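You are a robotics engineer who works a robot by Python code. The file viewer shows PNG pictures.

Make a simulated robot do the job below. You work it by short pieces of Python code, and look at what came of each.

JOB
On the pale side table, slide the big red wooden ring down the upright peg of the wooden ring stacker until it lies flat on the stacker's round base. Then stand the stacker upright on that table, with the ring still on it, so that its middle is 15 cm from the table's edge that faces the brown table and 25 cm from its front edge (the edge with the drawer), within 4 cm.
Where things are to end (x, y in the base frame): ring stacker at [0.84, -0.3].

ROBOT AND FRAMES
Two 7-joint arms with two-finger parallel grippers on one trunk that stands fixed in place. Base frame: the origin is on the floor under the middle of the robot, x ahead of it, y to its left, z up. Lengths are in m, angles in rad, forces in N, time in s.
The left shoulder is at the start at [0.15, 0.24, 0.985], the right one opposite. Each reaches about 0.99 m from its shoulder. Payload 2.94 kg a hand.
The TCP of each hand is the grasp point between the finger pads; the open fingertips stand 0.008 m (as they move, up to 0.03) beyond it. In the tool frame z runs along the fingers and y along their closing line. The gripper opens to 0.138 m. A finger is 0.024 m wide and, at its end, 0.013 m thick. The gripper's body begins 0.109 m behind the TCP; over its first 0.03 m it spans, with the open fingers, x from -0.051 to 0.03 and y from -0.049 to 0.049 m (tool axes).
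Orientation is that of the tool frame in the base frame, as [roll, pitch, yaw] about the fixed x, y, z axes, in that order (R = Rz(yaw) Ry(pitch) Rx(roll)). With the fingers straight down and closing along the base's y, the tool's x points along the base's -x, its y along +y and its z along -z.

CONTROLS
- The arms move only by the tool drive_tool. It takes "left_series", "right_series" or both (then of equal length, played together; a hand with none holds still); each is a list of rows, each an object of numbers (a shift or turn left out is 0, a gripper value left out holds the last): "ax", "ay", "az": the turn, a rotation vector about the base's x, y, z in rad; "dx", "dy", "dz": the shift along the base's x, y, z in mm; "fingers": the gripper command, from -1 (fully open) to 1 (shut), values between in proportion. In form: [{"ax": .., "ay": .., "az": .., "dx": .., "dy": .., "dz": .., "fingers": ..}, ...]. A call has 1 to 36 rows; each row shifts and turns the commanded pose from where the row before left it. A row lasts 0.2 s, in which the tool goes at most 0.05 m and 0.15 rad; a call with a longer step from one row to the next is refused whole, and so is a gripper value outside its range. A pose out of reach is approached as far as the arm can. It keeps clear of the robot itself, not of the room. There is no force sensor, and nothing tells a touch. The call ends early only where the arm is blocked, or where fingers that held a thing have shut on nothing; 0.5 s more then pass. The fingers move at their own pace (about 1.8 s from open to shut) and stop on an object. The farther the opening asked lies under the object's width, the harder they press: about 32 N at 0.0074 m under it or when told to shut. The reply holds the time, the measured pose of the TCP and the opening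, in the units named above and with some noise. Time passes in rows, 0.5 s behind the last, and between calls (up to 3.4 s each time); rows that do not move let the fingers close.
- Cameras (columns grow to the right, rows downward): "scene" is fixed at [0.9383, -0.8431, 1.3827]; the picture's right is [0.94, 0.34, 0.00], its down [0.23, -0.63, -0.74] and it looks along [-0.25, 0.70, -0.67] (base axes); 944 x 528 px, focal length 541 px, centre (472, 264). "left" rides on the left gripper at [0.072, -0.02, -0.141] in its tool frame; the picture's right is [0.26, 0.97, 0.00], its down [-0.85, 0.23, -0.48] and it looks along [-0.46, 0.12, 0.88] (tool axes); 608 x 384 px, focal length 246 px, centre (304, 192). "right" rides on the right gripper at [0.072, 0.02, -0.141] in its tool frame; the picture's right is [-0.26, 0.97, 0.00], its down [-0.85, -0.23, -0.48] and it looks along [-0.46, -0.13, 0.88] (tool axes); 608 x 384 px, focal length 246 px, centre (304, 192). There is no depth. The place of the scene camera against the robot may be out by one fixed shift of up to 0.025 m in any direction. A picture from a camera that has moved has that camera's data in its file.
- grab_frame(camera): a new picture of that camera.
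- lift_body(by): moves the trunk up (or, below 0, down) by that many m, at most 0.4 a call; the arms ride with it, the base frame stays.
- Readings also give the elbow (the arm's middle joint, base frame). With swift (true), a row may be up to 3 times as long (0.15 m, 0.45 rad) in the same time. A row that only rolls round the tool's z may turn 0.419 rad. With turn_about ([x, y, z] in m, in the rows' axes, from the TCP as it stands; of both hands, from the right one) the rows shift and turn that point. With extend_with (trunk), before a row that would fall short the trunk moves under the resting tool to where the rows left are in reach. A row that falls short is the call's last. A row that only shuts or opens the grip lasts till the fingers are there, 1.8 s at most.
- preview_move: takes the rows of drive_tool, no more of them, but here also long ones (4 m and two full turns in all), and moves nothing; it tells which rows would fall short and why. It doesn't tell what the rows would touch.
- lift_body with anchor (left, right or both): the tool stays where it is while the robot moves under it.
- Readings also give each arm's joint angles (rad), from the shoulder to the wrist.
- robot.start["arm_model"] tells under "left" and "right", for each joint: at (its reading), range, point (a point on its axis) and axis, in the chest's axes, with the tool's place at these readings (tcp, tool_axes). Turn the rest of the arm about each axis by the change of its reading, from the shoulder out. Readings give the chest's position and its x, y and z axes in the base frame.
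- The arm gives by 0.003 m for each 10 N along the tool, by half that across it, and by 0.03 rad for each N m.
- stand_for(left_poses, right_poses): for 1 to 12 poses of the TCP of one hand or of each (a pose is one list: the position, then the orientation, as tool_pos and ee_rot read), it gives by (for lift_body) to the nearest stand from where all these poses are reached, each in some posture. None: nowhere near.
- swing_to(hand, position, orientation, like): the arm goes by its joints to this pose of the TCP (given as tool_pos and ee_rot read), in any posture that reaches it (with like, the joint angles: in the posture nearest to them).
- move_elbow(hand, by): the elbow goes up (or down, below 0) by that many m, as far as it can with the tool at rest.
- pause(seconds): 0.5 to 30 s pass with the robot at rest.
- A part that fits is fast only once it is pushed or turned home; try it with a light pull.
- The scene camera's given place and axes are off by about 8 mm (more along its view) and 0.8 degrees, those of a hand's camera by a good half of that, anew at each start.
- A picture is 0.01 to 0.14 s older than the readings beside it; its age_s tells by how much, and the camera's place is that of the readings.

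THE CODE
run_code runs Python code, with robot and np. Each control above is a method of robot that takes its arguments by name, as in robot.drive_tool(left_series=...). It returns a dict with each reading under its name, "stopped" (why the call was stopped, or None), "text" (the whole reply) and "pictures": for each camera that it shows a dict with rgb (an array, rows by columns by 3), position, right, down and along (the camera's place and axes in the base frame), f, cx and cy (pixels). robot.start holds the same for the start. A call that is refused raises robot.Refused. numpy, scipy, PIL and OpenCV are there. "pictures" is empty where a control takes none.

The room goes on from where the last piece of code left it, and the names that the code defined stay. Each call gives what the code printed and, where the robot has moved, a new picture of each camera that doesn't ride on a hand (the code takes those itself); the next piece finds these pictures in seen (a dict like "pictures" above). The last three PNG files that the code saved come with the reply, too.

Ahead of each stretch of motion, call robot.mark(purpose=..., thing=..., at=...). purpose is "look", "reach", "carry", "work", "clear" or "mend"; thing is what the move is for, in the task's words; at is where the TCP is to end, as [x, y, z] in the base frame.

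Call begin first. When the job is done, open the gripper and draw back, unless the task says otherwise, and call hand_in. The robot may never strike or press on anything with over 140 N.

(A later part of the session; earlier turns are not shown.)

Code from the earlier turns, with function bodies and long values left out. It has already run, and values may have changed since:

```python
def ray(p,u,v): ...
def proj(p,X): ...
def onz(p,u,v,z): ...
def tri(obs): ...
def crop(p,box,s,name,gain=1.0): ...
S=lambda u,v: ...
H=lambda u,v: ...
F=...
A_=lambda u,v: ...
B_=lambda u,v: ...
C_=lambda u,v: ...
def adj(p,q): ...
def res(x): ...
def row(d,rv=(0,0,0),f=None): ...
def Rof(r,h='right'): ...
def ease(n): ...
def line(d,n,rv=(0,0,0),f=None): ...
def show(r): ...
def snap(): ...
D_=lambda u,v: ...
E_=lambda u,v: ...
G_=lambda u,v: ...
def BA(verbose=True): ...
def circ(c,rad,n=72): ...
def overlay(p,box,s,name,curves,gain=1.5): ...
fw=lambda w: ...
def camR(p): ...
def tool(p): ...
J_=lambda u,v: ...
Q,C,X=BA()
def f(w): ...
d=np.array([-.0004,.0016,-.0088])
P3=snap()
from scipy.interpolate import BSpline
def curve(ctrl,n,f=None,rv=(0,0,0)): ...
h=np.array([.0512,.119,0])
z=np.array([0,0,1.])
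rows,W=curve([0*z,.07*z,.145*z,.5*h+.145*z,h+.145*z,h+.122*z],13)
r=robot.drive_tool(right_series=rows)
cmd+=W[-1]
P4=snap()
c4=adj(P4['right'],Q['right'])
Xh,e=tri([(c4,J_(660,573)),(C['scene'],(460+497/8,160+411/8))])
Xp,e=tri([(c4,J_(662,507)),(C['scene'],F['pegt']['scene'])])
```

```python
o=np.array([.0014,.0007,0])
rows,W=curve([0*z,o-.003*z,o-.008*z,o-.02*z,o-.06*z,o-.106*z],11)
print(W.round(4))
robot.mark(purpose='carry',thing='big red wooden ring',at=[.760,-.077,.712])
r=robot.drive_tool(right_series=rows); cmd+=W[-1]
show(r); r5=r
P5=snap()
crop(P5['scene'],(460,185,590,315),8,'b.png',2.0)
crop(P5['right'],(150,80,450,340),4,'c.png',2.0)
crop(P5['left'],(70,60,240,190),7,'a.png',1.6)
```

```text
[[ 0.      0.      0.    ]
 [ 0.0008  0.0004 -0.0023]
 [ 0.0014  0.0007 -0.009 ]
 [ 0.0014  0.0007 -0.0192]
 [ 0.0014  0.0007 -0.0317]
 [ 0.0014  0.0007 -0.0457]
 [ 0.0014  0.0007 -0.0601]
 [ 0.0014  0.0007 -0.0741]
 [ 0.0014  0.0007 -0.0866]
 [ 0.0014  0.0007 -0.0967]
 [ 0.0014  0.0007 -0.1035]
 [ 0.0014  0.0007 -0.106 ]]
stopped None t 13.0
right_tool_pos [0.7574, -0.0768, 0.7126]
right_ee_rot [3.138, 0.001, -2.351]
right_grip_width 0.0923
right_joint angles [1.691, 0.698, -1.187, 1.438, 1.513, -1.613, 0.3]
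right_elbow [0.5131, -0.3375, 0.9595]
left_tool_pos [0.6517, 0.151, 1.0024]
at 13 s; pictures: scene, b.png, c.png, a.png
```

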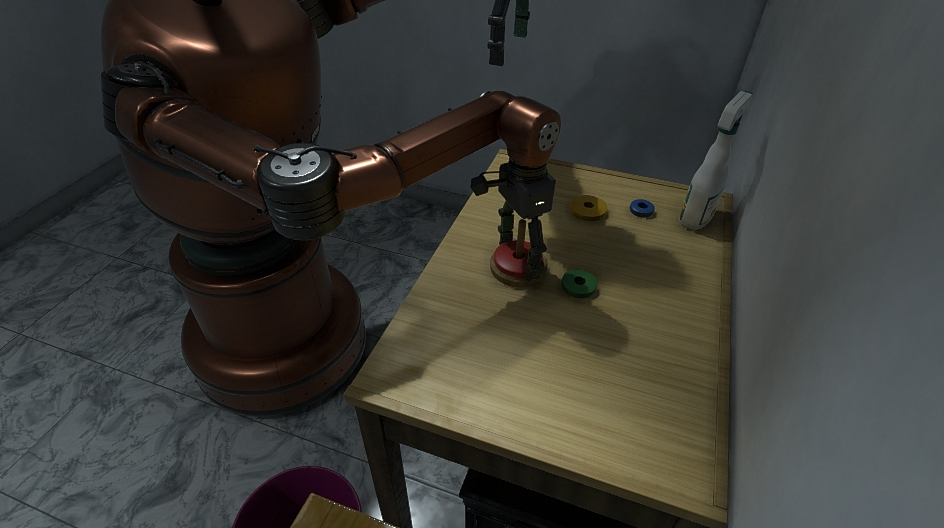

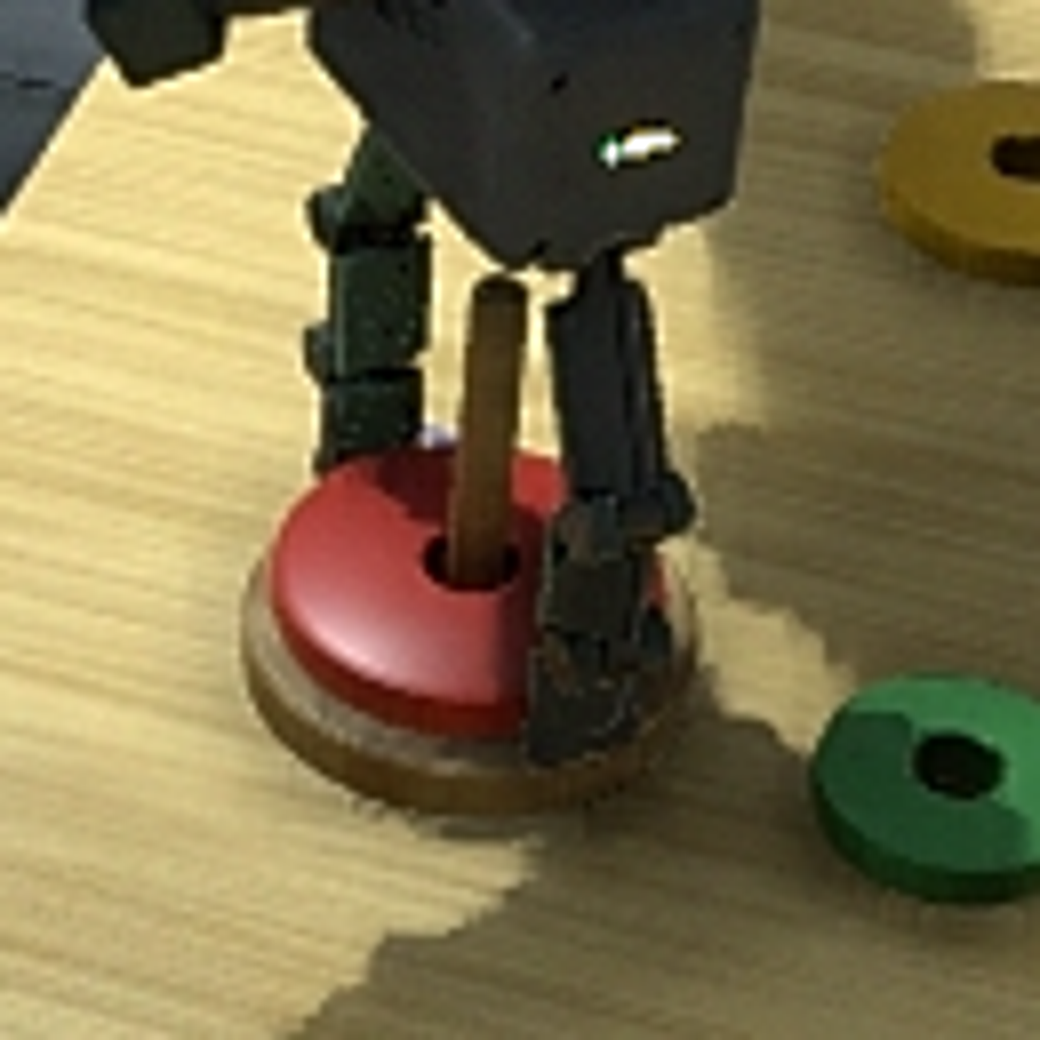

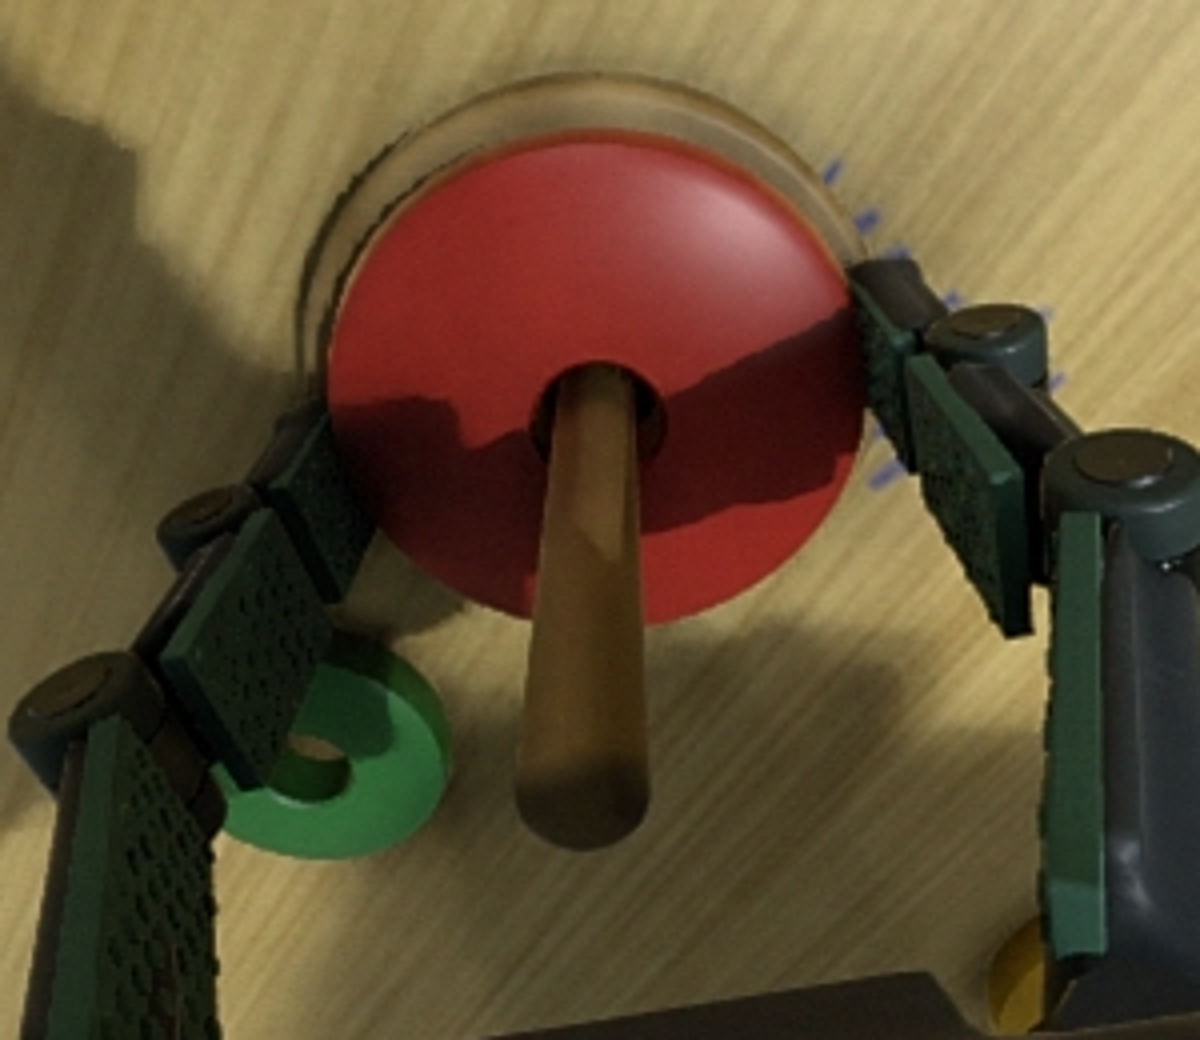

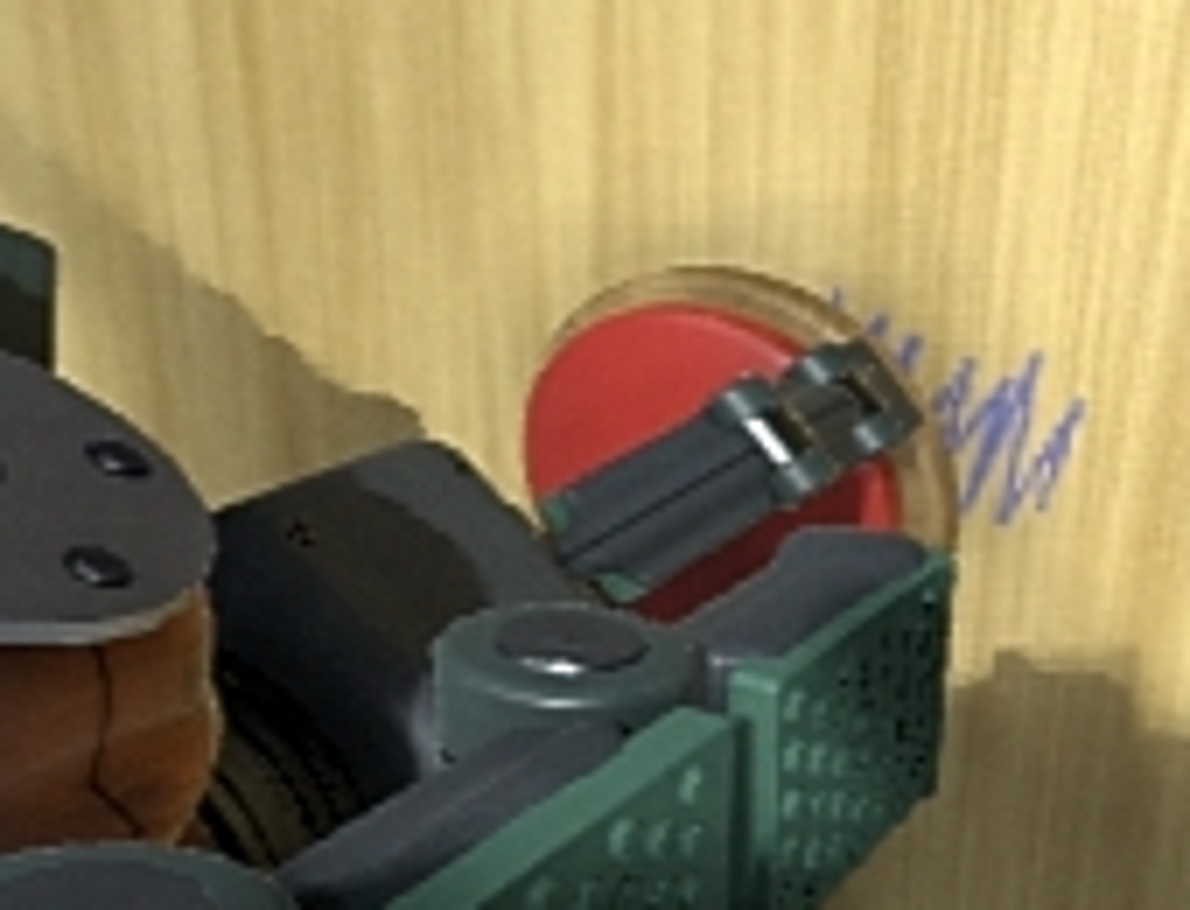

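```python
robot.mark(purpose='clear',thing='big red wooden ring',at=[.759,-.077,.711])
r=robot.drive_tool(right_series=[row((0,0,-.001)),row((0,0,0),f=fw(.108))]); cmd+=[0,0,-.001]
show(r)
P6=snap()
assert r['stopped'] is None and r['right_grip_width']>.102
robot.mark(purpose='reach',thing='wooden ring stacker',at=[.7594,-.0772,.767])
d=np.array([.0008,0,.055])
rows=line(d,4); rows[3]['fingers']=1.0
r=robot.drive_tool(right_series=rows+[row((0,0,0),f=1)]); cmd+=d
show(r); r7=r
P7=snap()
crop(P7['scene'],(460,175,590,305),8,'b.png',2.0)
crop(P7['right'],(150,80,450,340),4,'c.png',2.0)
crop(P7['left'],(70,60,240,190),7,'a.png',1.6)
```

```text
stopped None t 13.9
right_tool_pos [0.7593, -0.0771, 0.7115]
right_ee_rot [-3.141, -0.004, -2.351]
right_grip_width 0.1083
right_joint angles [1.689, 0.696, -1.189, 1.435, 1.511, -1.611, 0.298]
right_elbow [0.5132, -0.3396, 0.9556]
left_tool_pos [0.6516, 0.1511, 1.0023]
stopped None t 15.5
right_tool_pos [0.7622, -0.0773, 0.768]
right_ee_rot [3.136, 0.0, -2.35]
right_grip_width 0.0454
right_joint angles [1.756, 0.709, -1.141, 1.419, 1.56, -1.688, 0.291]
right_elbow [0.5143, -0.3383, 0.9831]
left_tool_pos [0.6516, 0.151, 1.0022]
at 16 s; pictures: scene, b.png, c.png, a.png
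```

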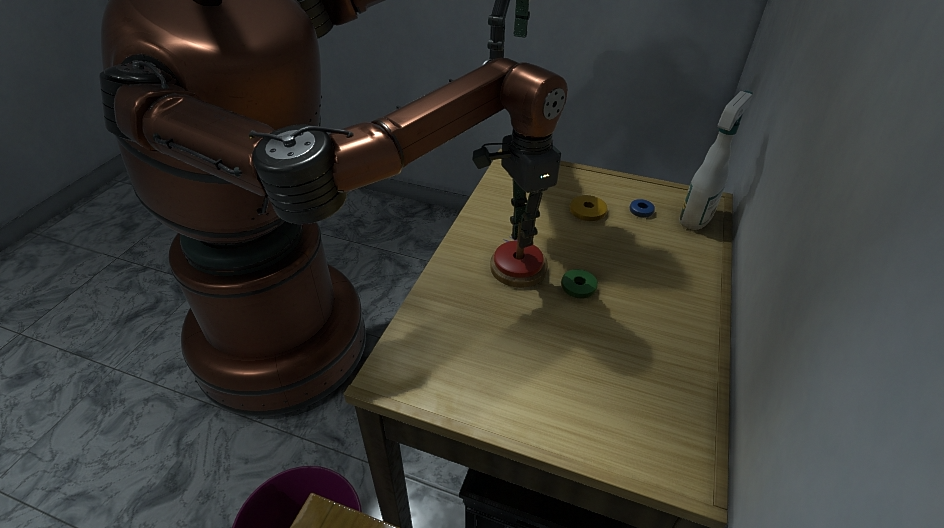

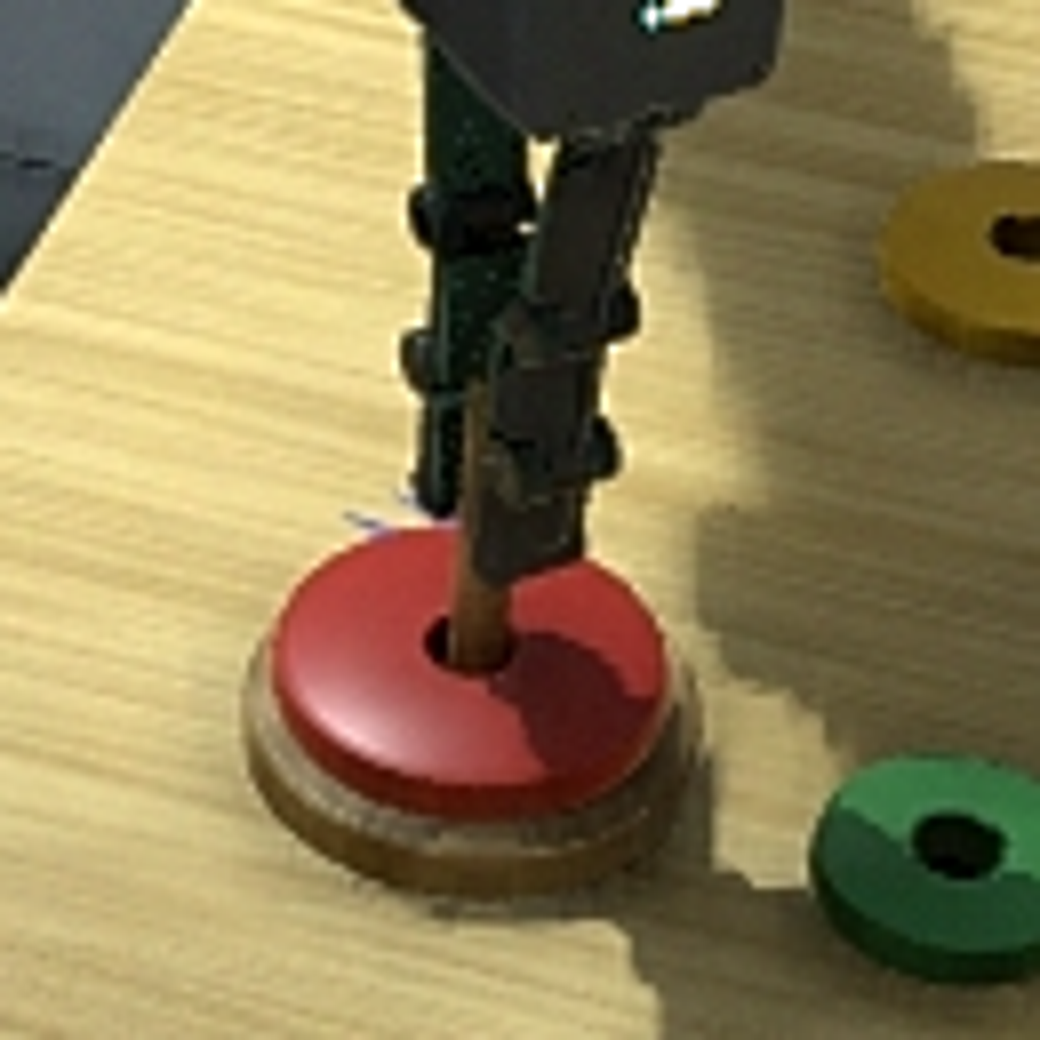

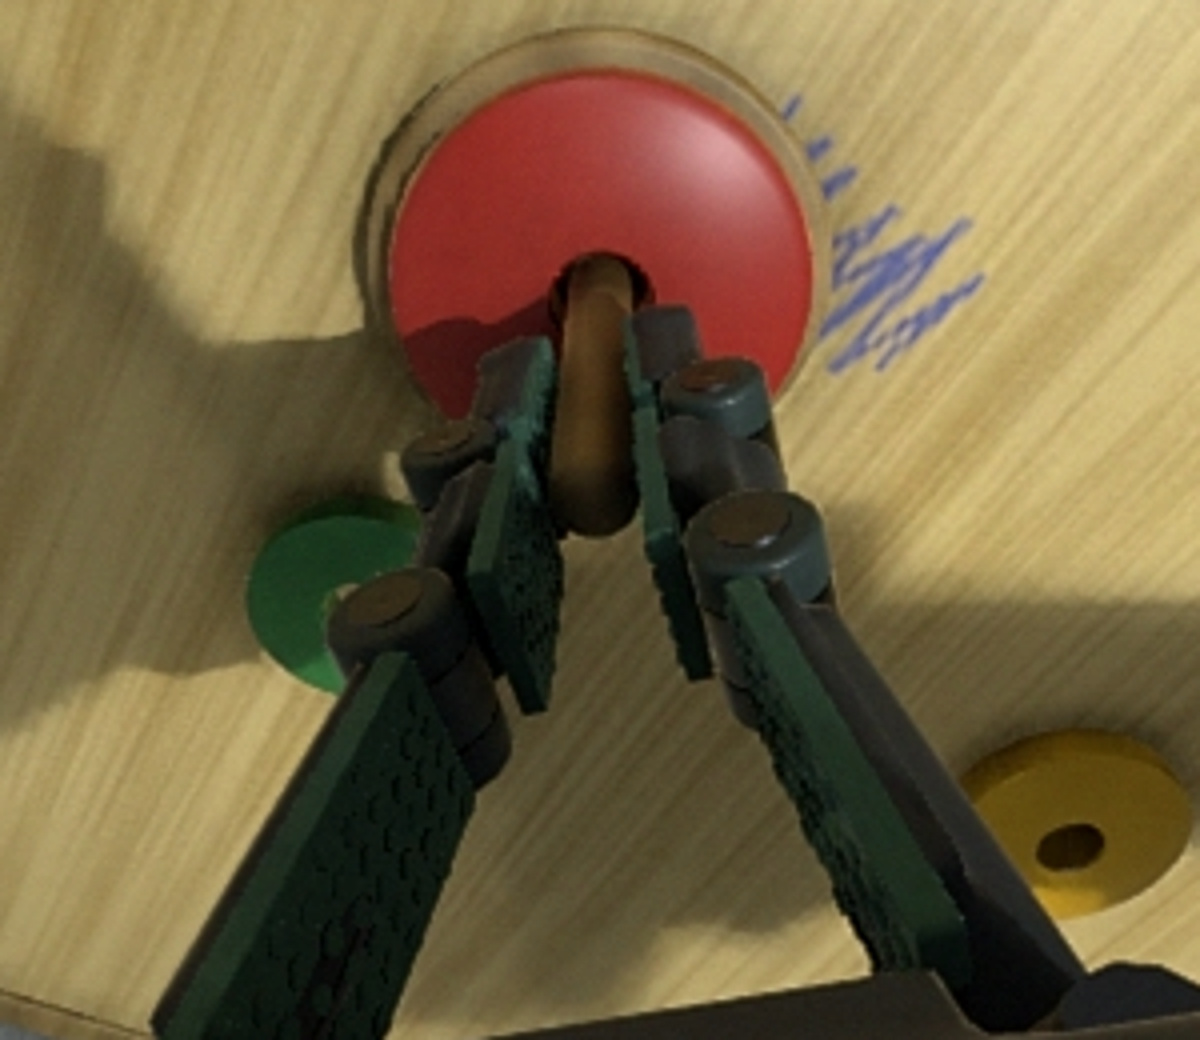

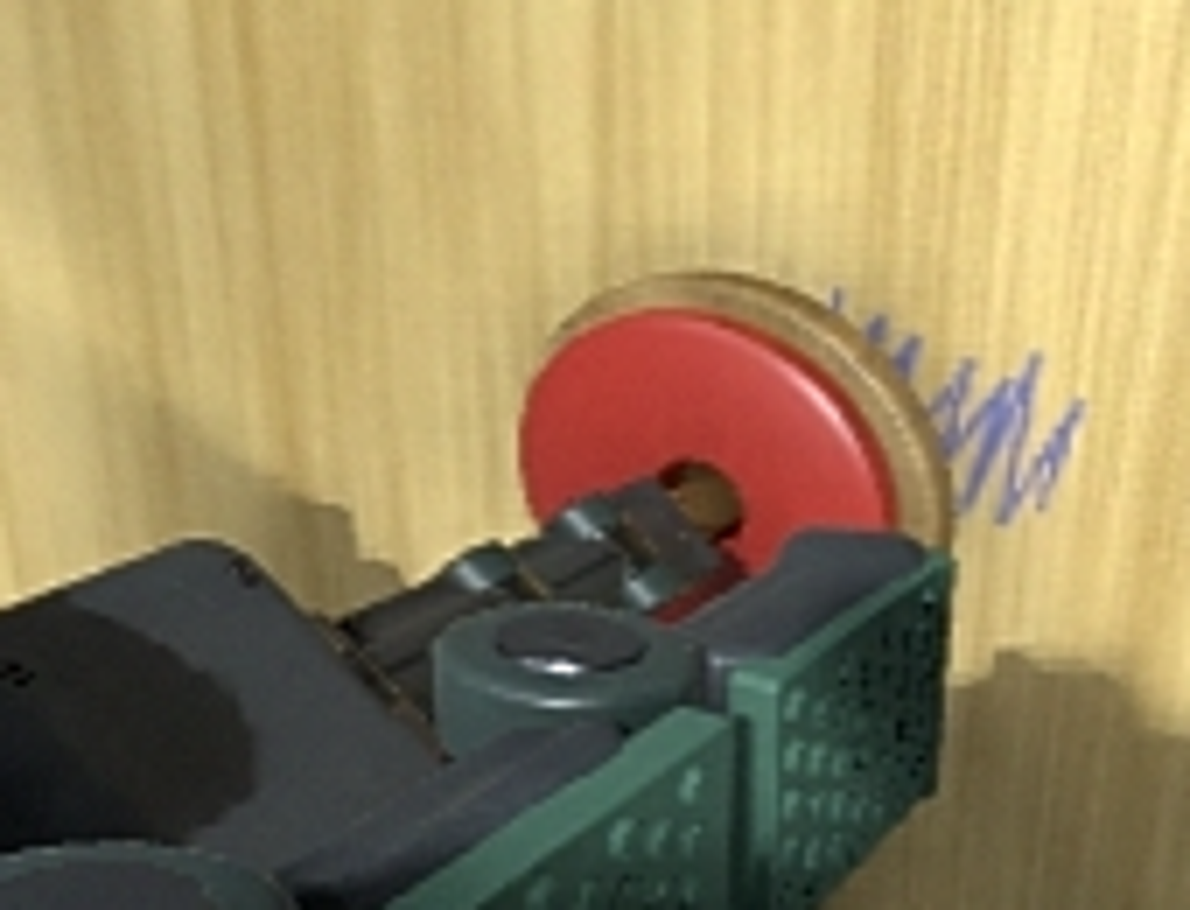

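```python
robot.mark(purpose='carry',thing='wooden ring stacker',at=[.84,-.298,.767])
h=np.array([.080,-.220,0])
rows,W=curve([0*z,.02*z,.035*z,.05*h+.045*z],5)
r=robot.drive_tool(right_series=rows); cmd+=W[-1]; Wl=W[-1].copy()
show(r); r8=r
P8=snap()
crop(P8['scene'],(460,170,590,300),8,'b.png',2.0)
crop(P8['right'],(150,80,450,340),4,'c.png',2.0)
```

```text
stopped None t 17.3
right_tool_pos [0.765, -0.0901, 0.8128]
right_ee_rot [3.135, 0.0, -2.352]
right_grip_width 0.0142
right_joint angles [1.817, 0.735, -1.126, 1.391, 1.613, -1.738, 0.265]
right_elbow [0.5109, -0.3384, 1.0117]
left_tool_pos [0.6518, 0.151, 1.0021]
at 17 s; pictures: scene, b.png, c.png
```

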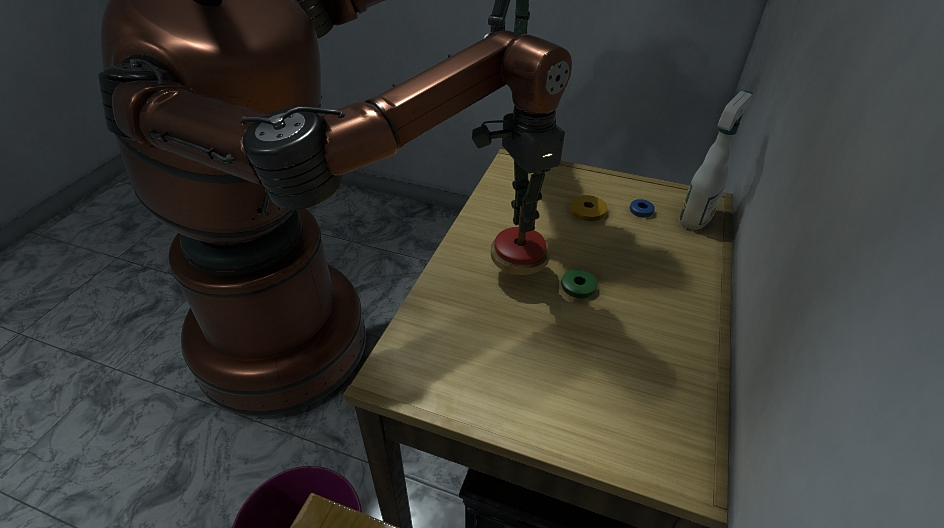

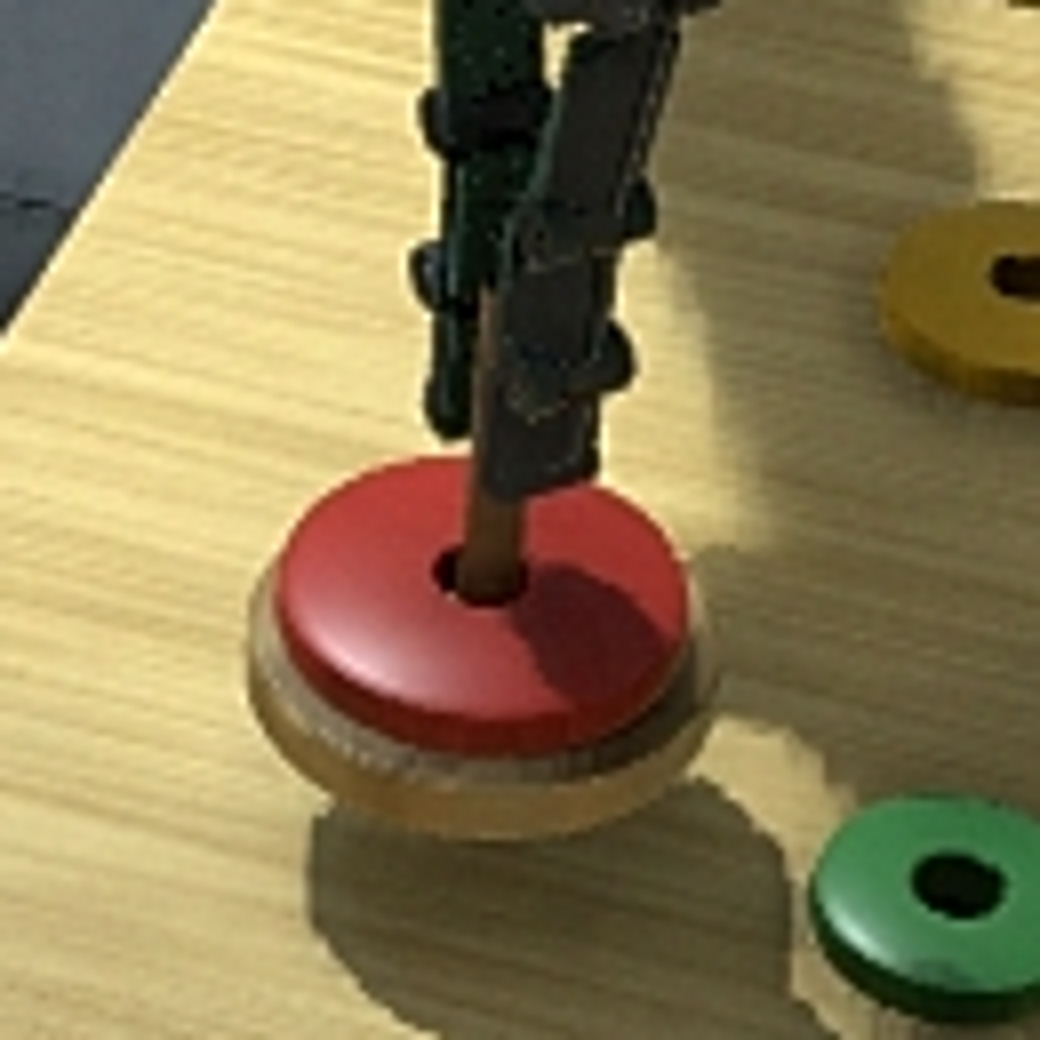

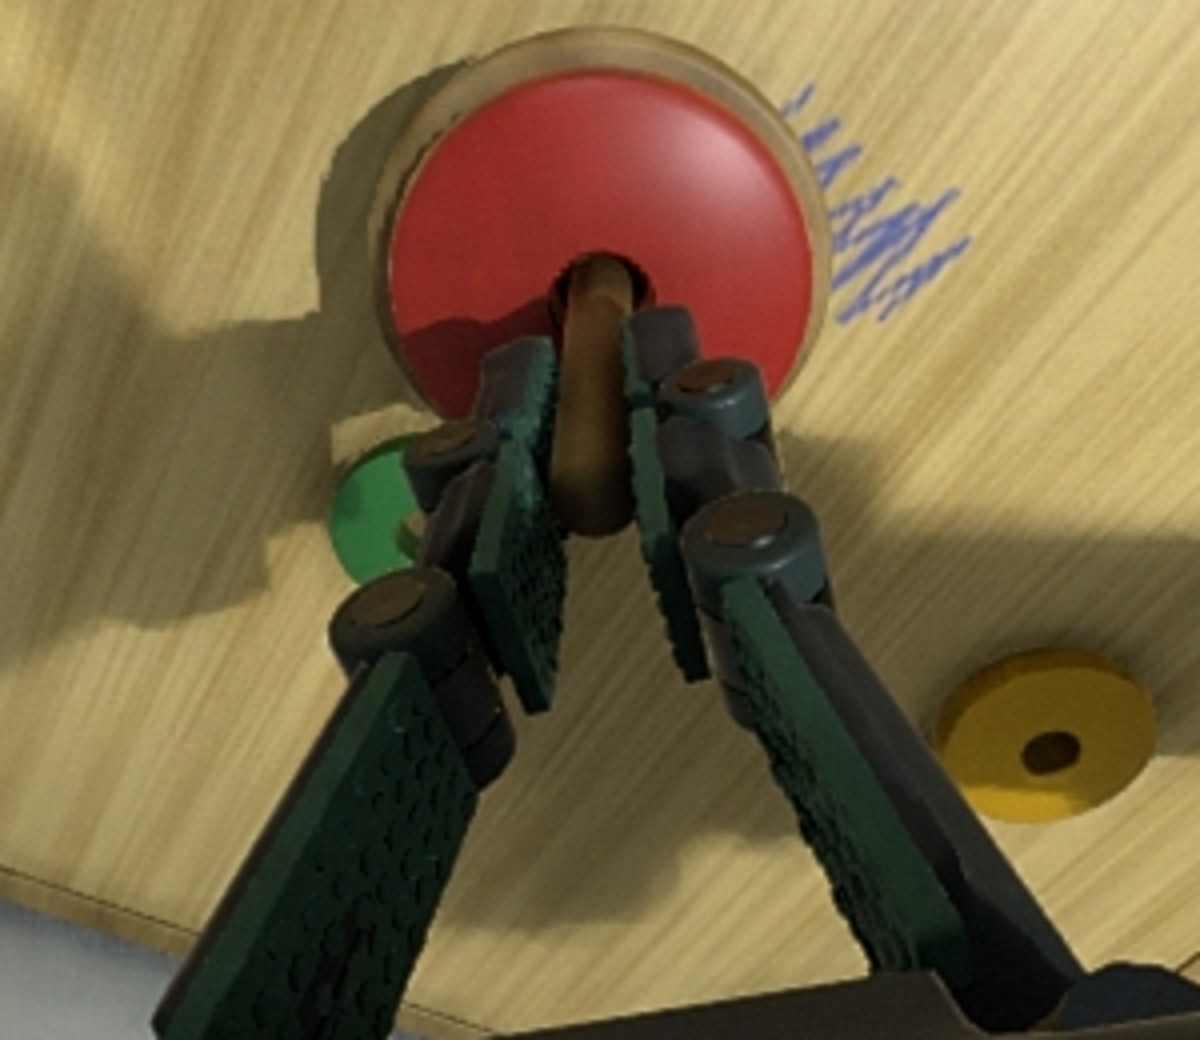

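```python
robot.mark(purpose='carry',thing='wooden ring stacker',at=[.84,-.298,.767])
rows,W=curve([Wl,.35*h+.05*z,.75*h+.05*z,h+.04*z,h+.018*z,h-.0008*z],14)
print(W.round(3))
pv=robot.preview_move(right_series=rows)['text'];print(pv)
assert 'every row is in reach' in pv
r=robot.drive_tool(right_series=rows); cmd+=W[-1]-W[0]
show(r); r9=r
P9=snap()
crop(P9['scene'],(500,270,630,400),8,'b.png',1.8)
crop(P9['right'],(150,80,450,340),4,'c.png',2.0)
crop(P9['left'],(0,20,200,170),6,'a.png',1.4)
```

```text
[[ 0.004 -0.011  0.045]
 [ 0.005 -0.014  0.045]
 [ 0.009 -0.024  0.046]
 [ 0.014 -0.039  0.047]
 [ 0.021 -0.058  0.048]
 [ 0.029 -0.081  0.049]
 [ 0.038 -0.105  0.049]
 [ 0.047 -0.13   0.049]
 [ 0.057 -0.156  0.048]
 [ 0.066 -0.18   0.046]
 [ 0.073 -0.202  0.041]
 [ 0.079 -0.217  0.029]
 [ 0.08  -0.22   0.013]
 [ 0.08  -0.22   0.003]
 [ 0.08  -0.22  -0.001]]
every row is in reach
stopped None t 20.4
right_tool_pos [0.841, -0.2973, 0.767]
right_ee_rot [-3.141, -0.003, -2.352]
right_grip_width 0.0142
right_joint angles [1.723, 0.866, -1.154, 1.037, 1.545, -1.669, -0.248]
right_elbow [0.4976, -0.3923, 0.9937]
left_tool_pos [0.6516, 0.1509, 1.0025]
at 20 s; pictures: scene, b.png, c.png, a.png
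```

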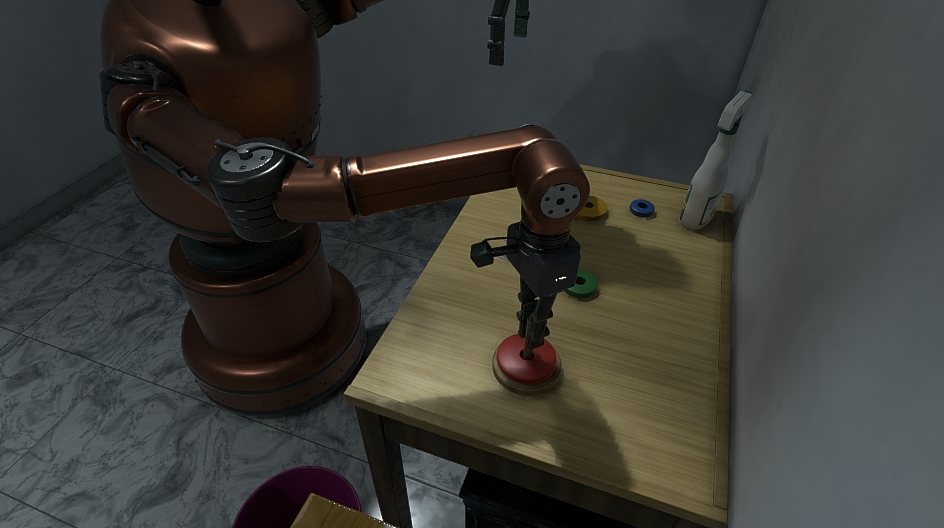

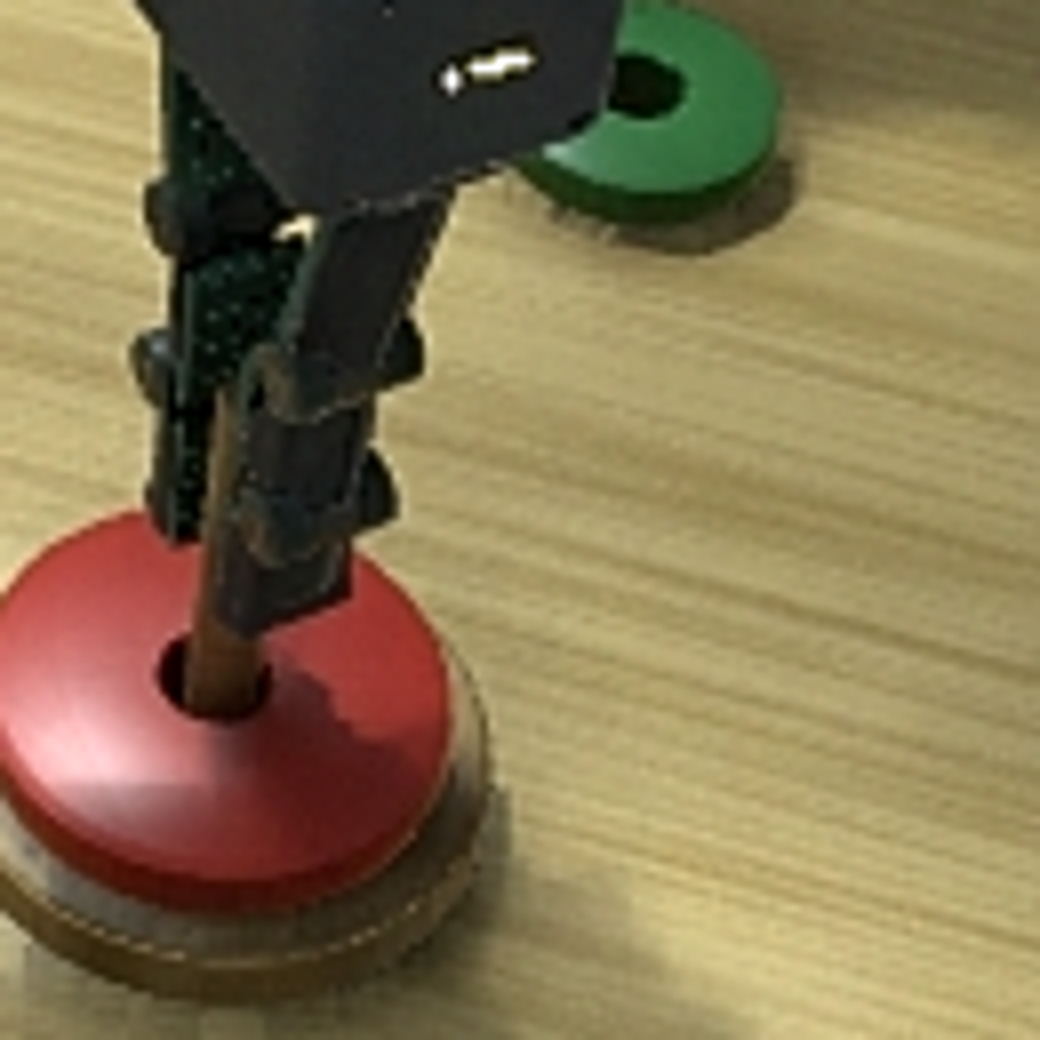

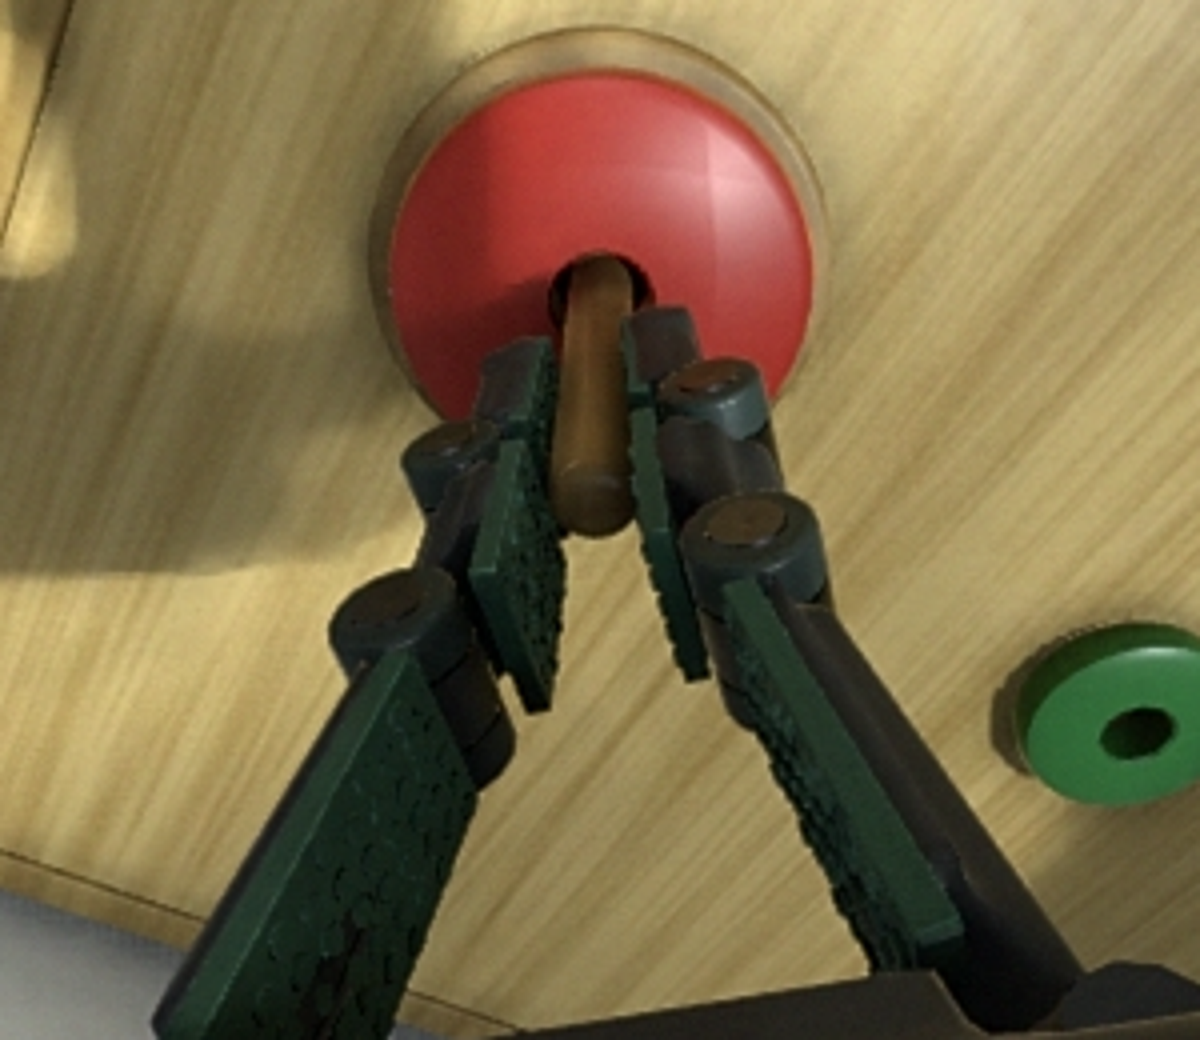

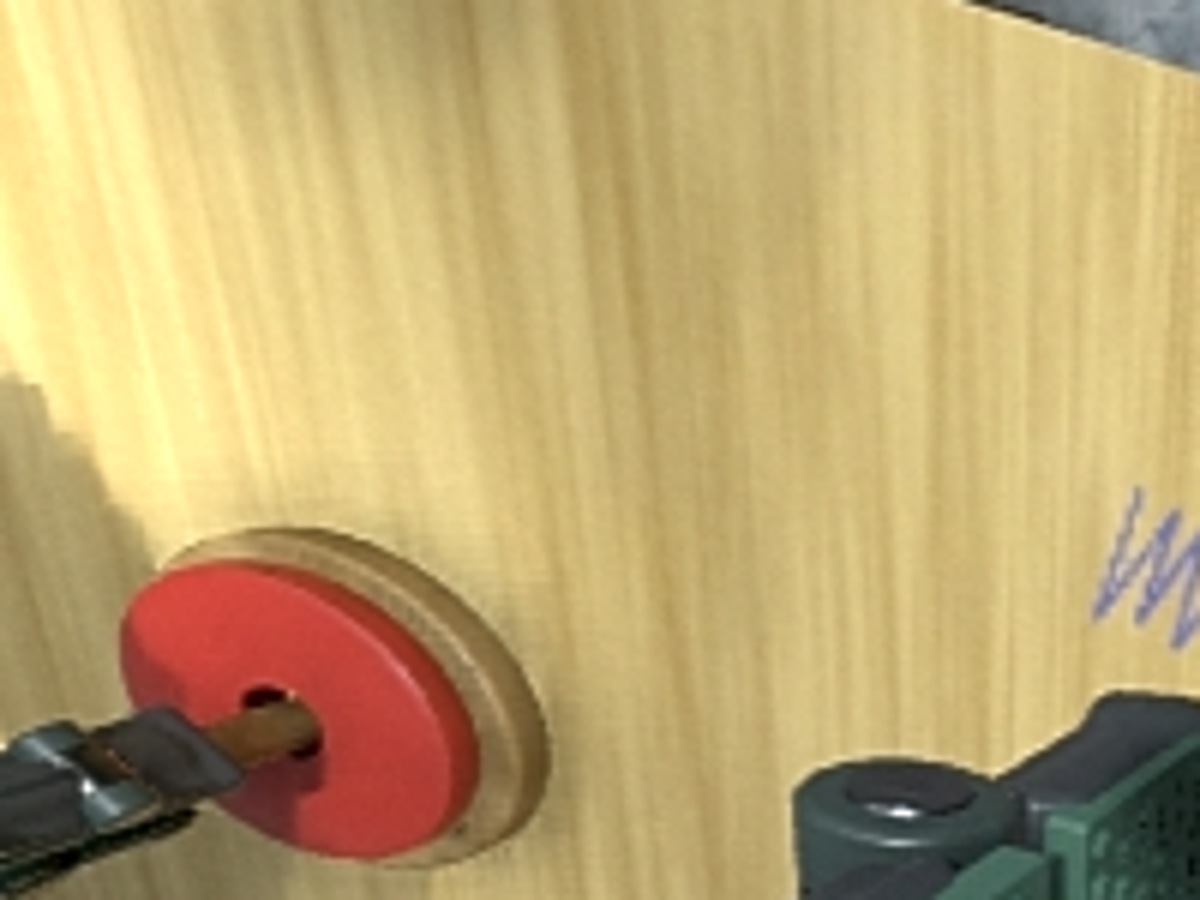

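```python
robot.mark(purpose='clear',thing='wooden ring stacker',at=[.75,-.298,.917])
r=robot.drive_tool(right_series=[row((0,0,0),f=fw(.05))]); show(r)
assert r['right_grip_width']>.035
rows,W=curve([0*z,.07*z,.12*z,[-.09,0,.15]],9,f=-1)
r=robot.drive_tool(right_series=rows); show(r)
P10=snap()
crop(P10['scene'],(465,280,595,410),8,'b.png',1.6)
crop(P10['right'],(0,0,608,384),2,'c.png',1.5)
crop(P10['left'],(0,70,150,200),7,'a.png',1.3)
```

```text
stopped None t 21.4
right_tool_pos [0.8416, -0.2971, 0.7661]
right_ee_rot [3.141, -0.005, -2.352]
right_grip_width 0.05
right_joint angles [1.724, 0.862, -1.154, 1.031, 1.545, -1.669, -0.248]
right_elbow [0.4937, -0.3897, 0.9916]
left_tool_pos [0.6516, 0.1509, 1.0022]
stopped None t 23.8
right_tool_pos [0.7511, -0.2959, 0.9161]
right_ee_rot [3.141, -0.003, -2.352]
right_grip_width 0.1377
right_joint angles [1.936, 1.138, -1.201, 1.426, 1.794, -1.817, -0.03]
right_elbow [0.4415, -0.4551, 1.0815]
left_tool_pos [0.6506, 0.1507, 1.003]
at 24 s; pictures: scene, b.png, c.png, a.png
```

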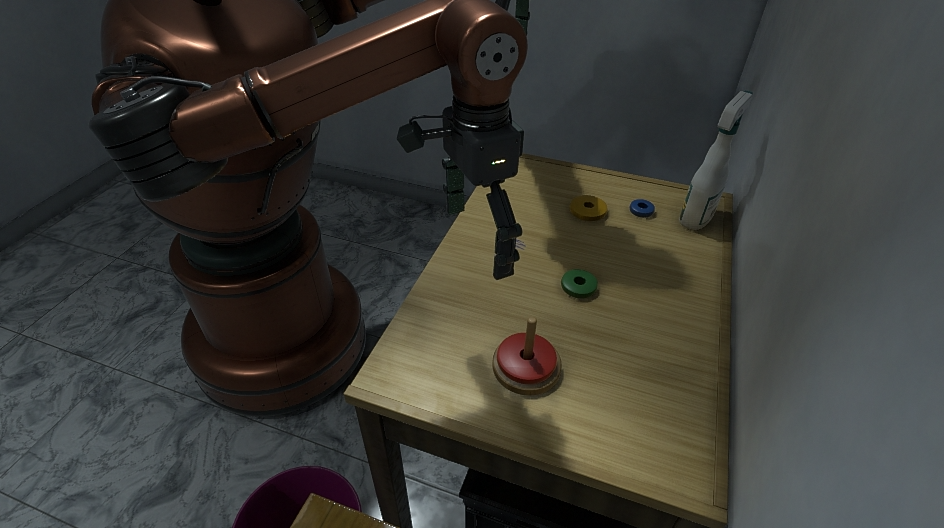

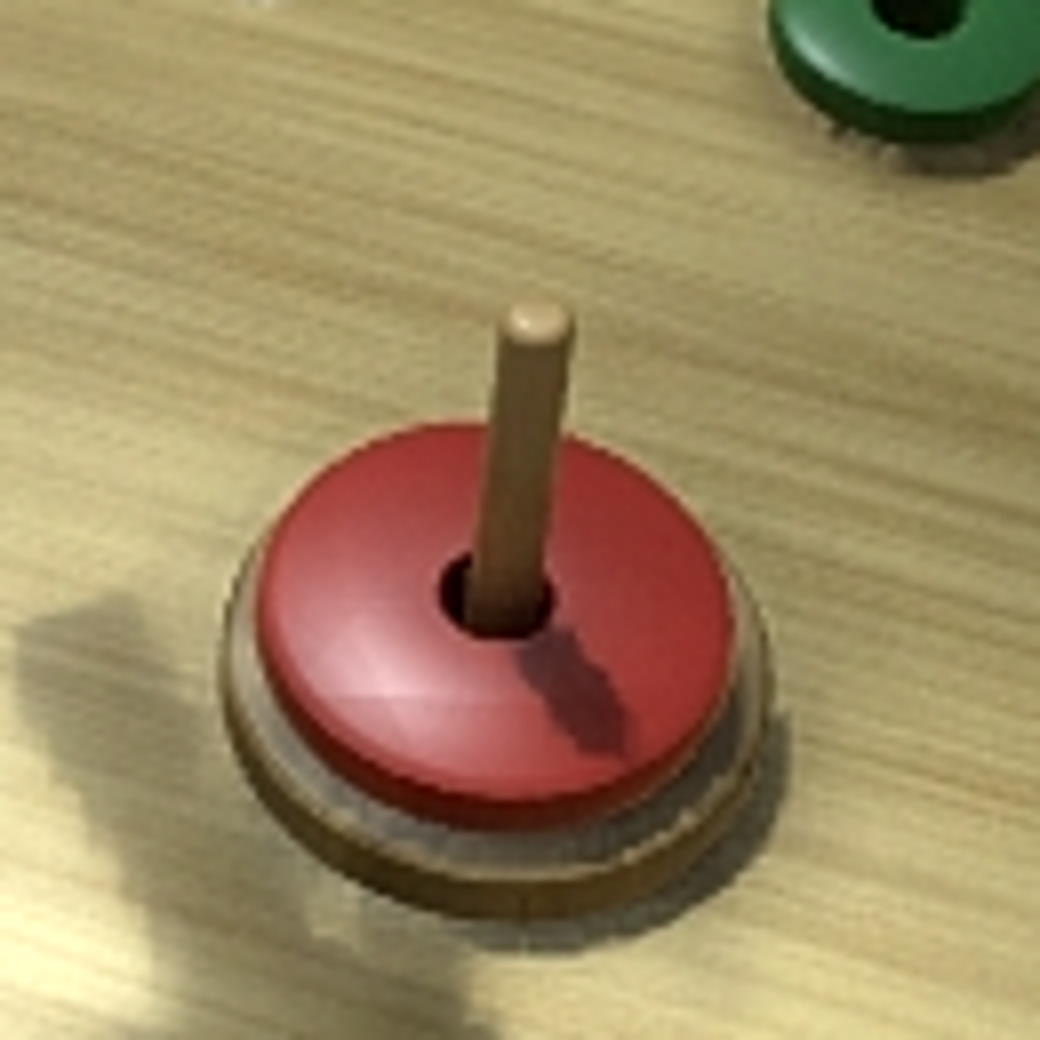

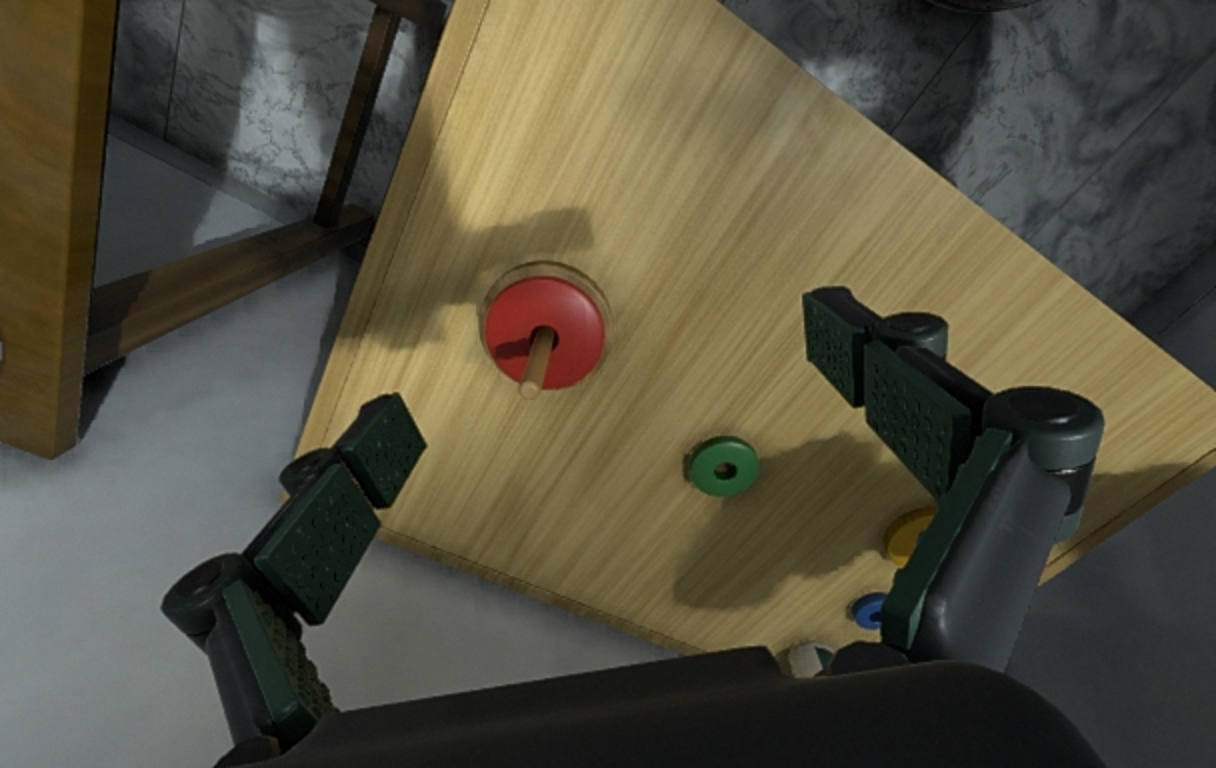

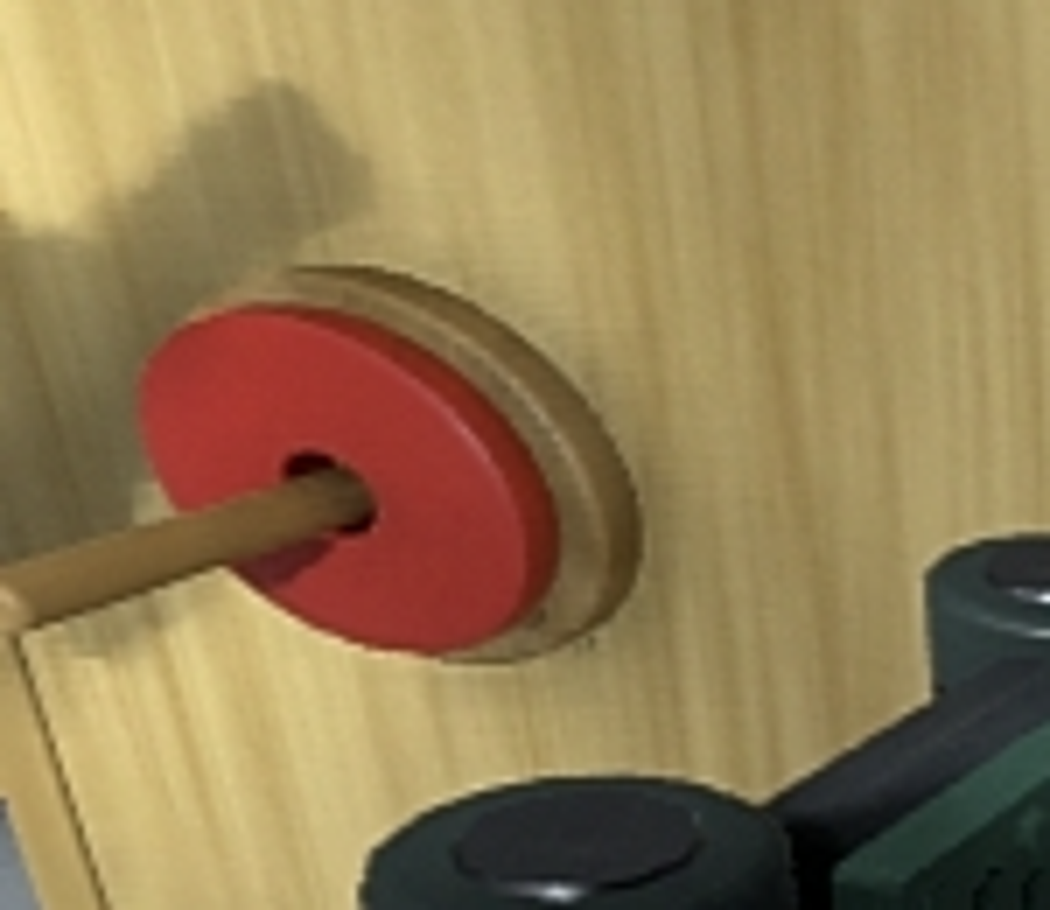

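```python
cr=adj(P10['right'],Q['right']);cl=adj(P10['left'],Q['left'])
pt,e=tri([(C['scene'],(465+537/8,280+322/8)),(cr,H(529,390))]);print('peg top',pt.round(4),e)
ph,e=tri([(C['scene'],(465+497/8,280+595/8)),(cr,H(544,339)),(cl,(329/7,70+493/7))]);print('ring top centre',ph.round(4),e)
def dist(p,a,b):
    u=(b-a)[:2]/np.linalg.norm((b-a)[:2]);v=(p-a)[:2];return abs(u[0]*v[1]-u[1]*v[0])
print('front',dist(pt,X['FR'],X['FL']),'side',dist(pt,X['FR'],X['BR']),'ring top expected',X['pegb'][2]+X['red'][2]-X['FR'][2])
```

```text
peg top [ 0.8383 -0.297   0.78  ] [array([ 0.4, -0.3]), array([-0.1, -0.6])]
ring top centre [ 0.8362 -0.2987  0.7023] [array([-0.1, -1. ]), array([-1.2, -0.7]), array([1. , 0.3])]
front 0.24851326884823915 side 0.14762607956138174 ring top expected 0.7007544110715948
at 24 s; pictures: none, as the robot has not moved
```

Request:
hand_in()

```text
Handed in.
```

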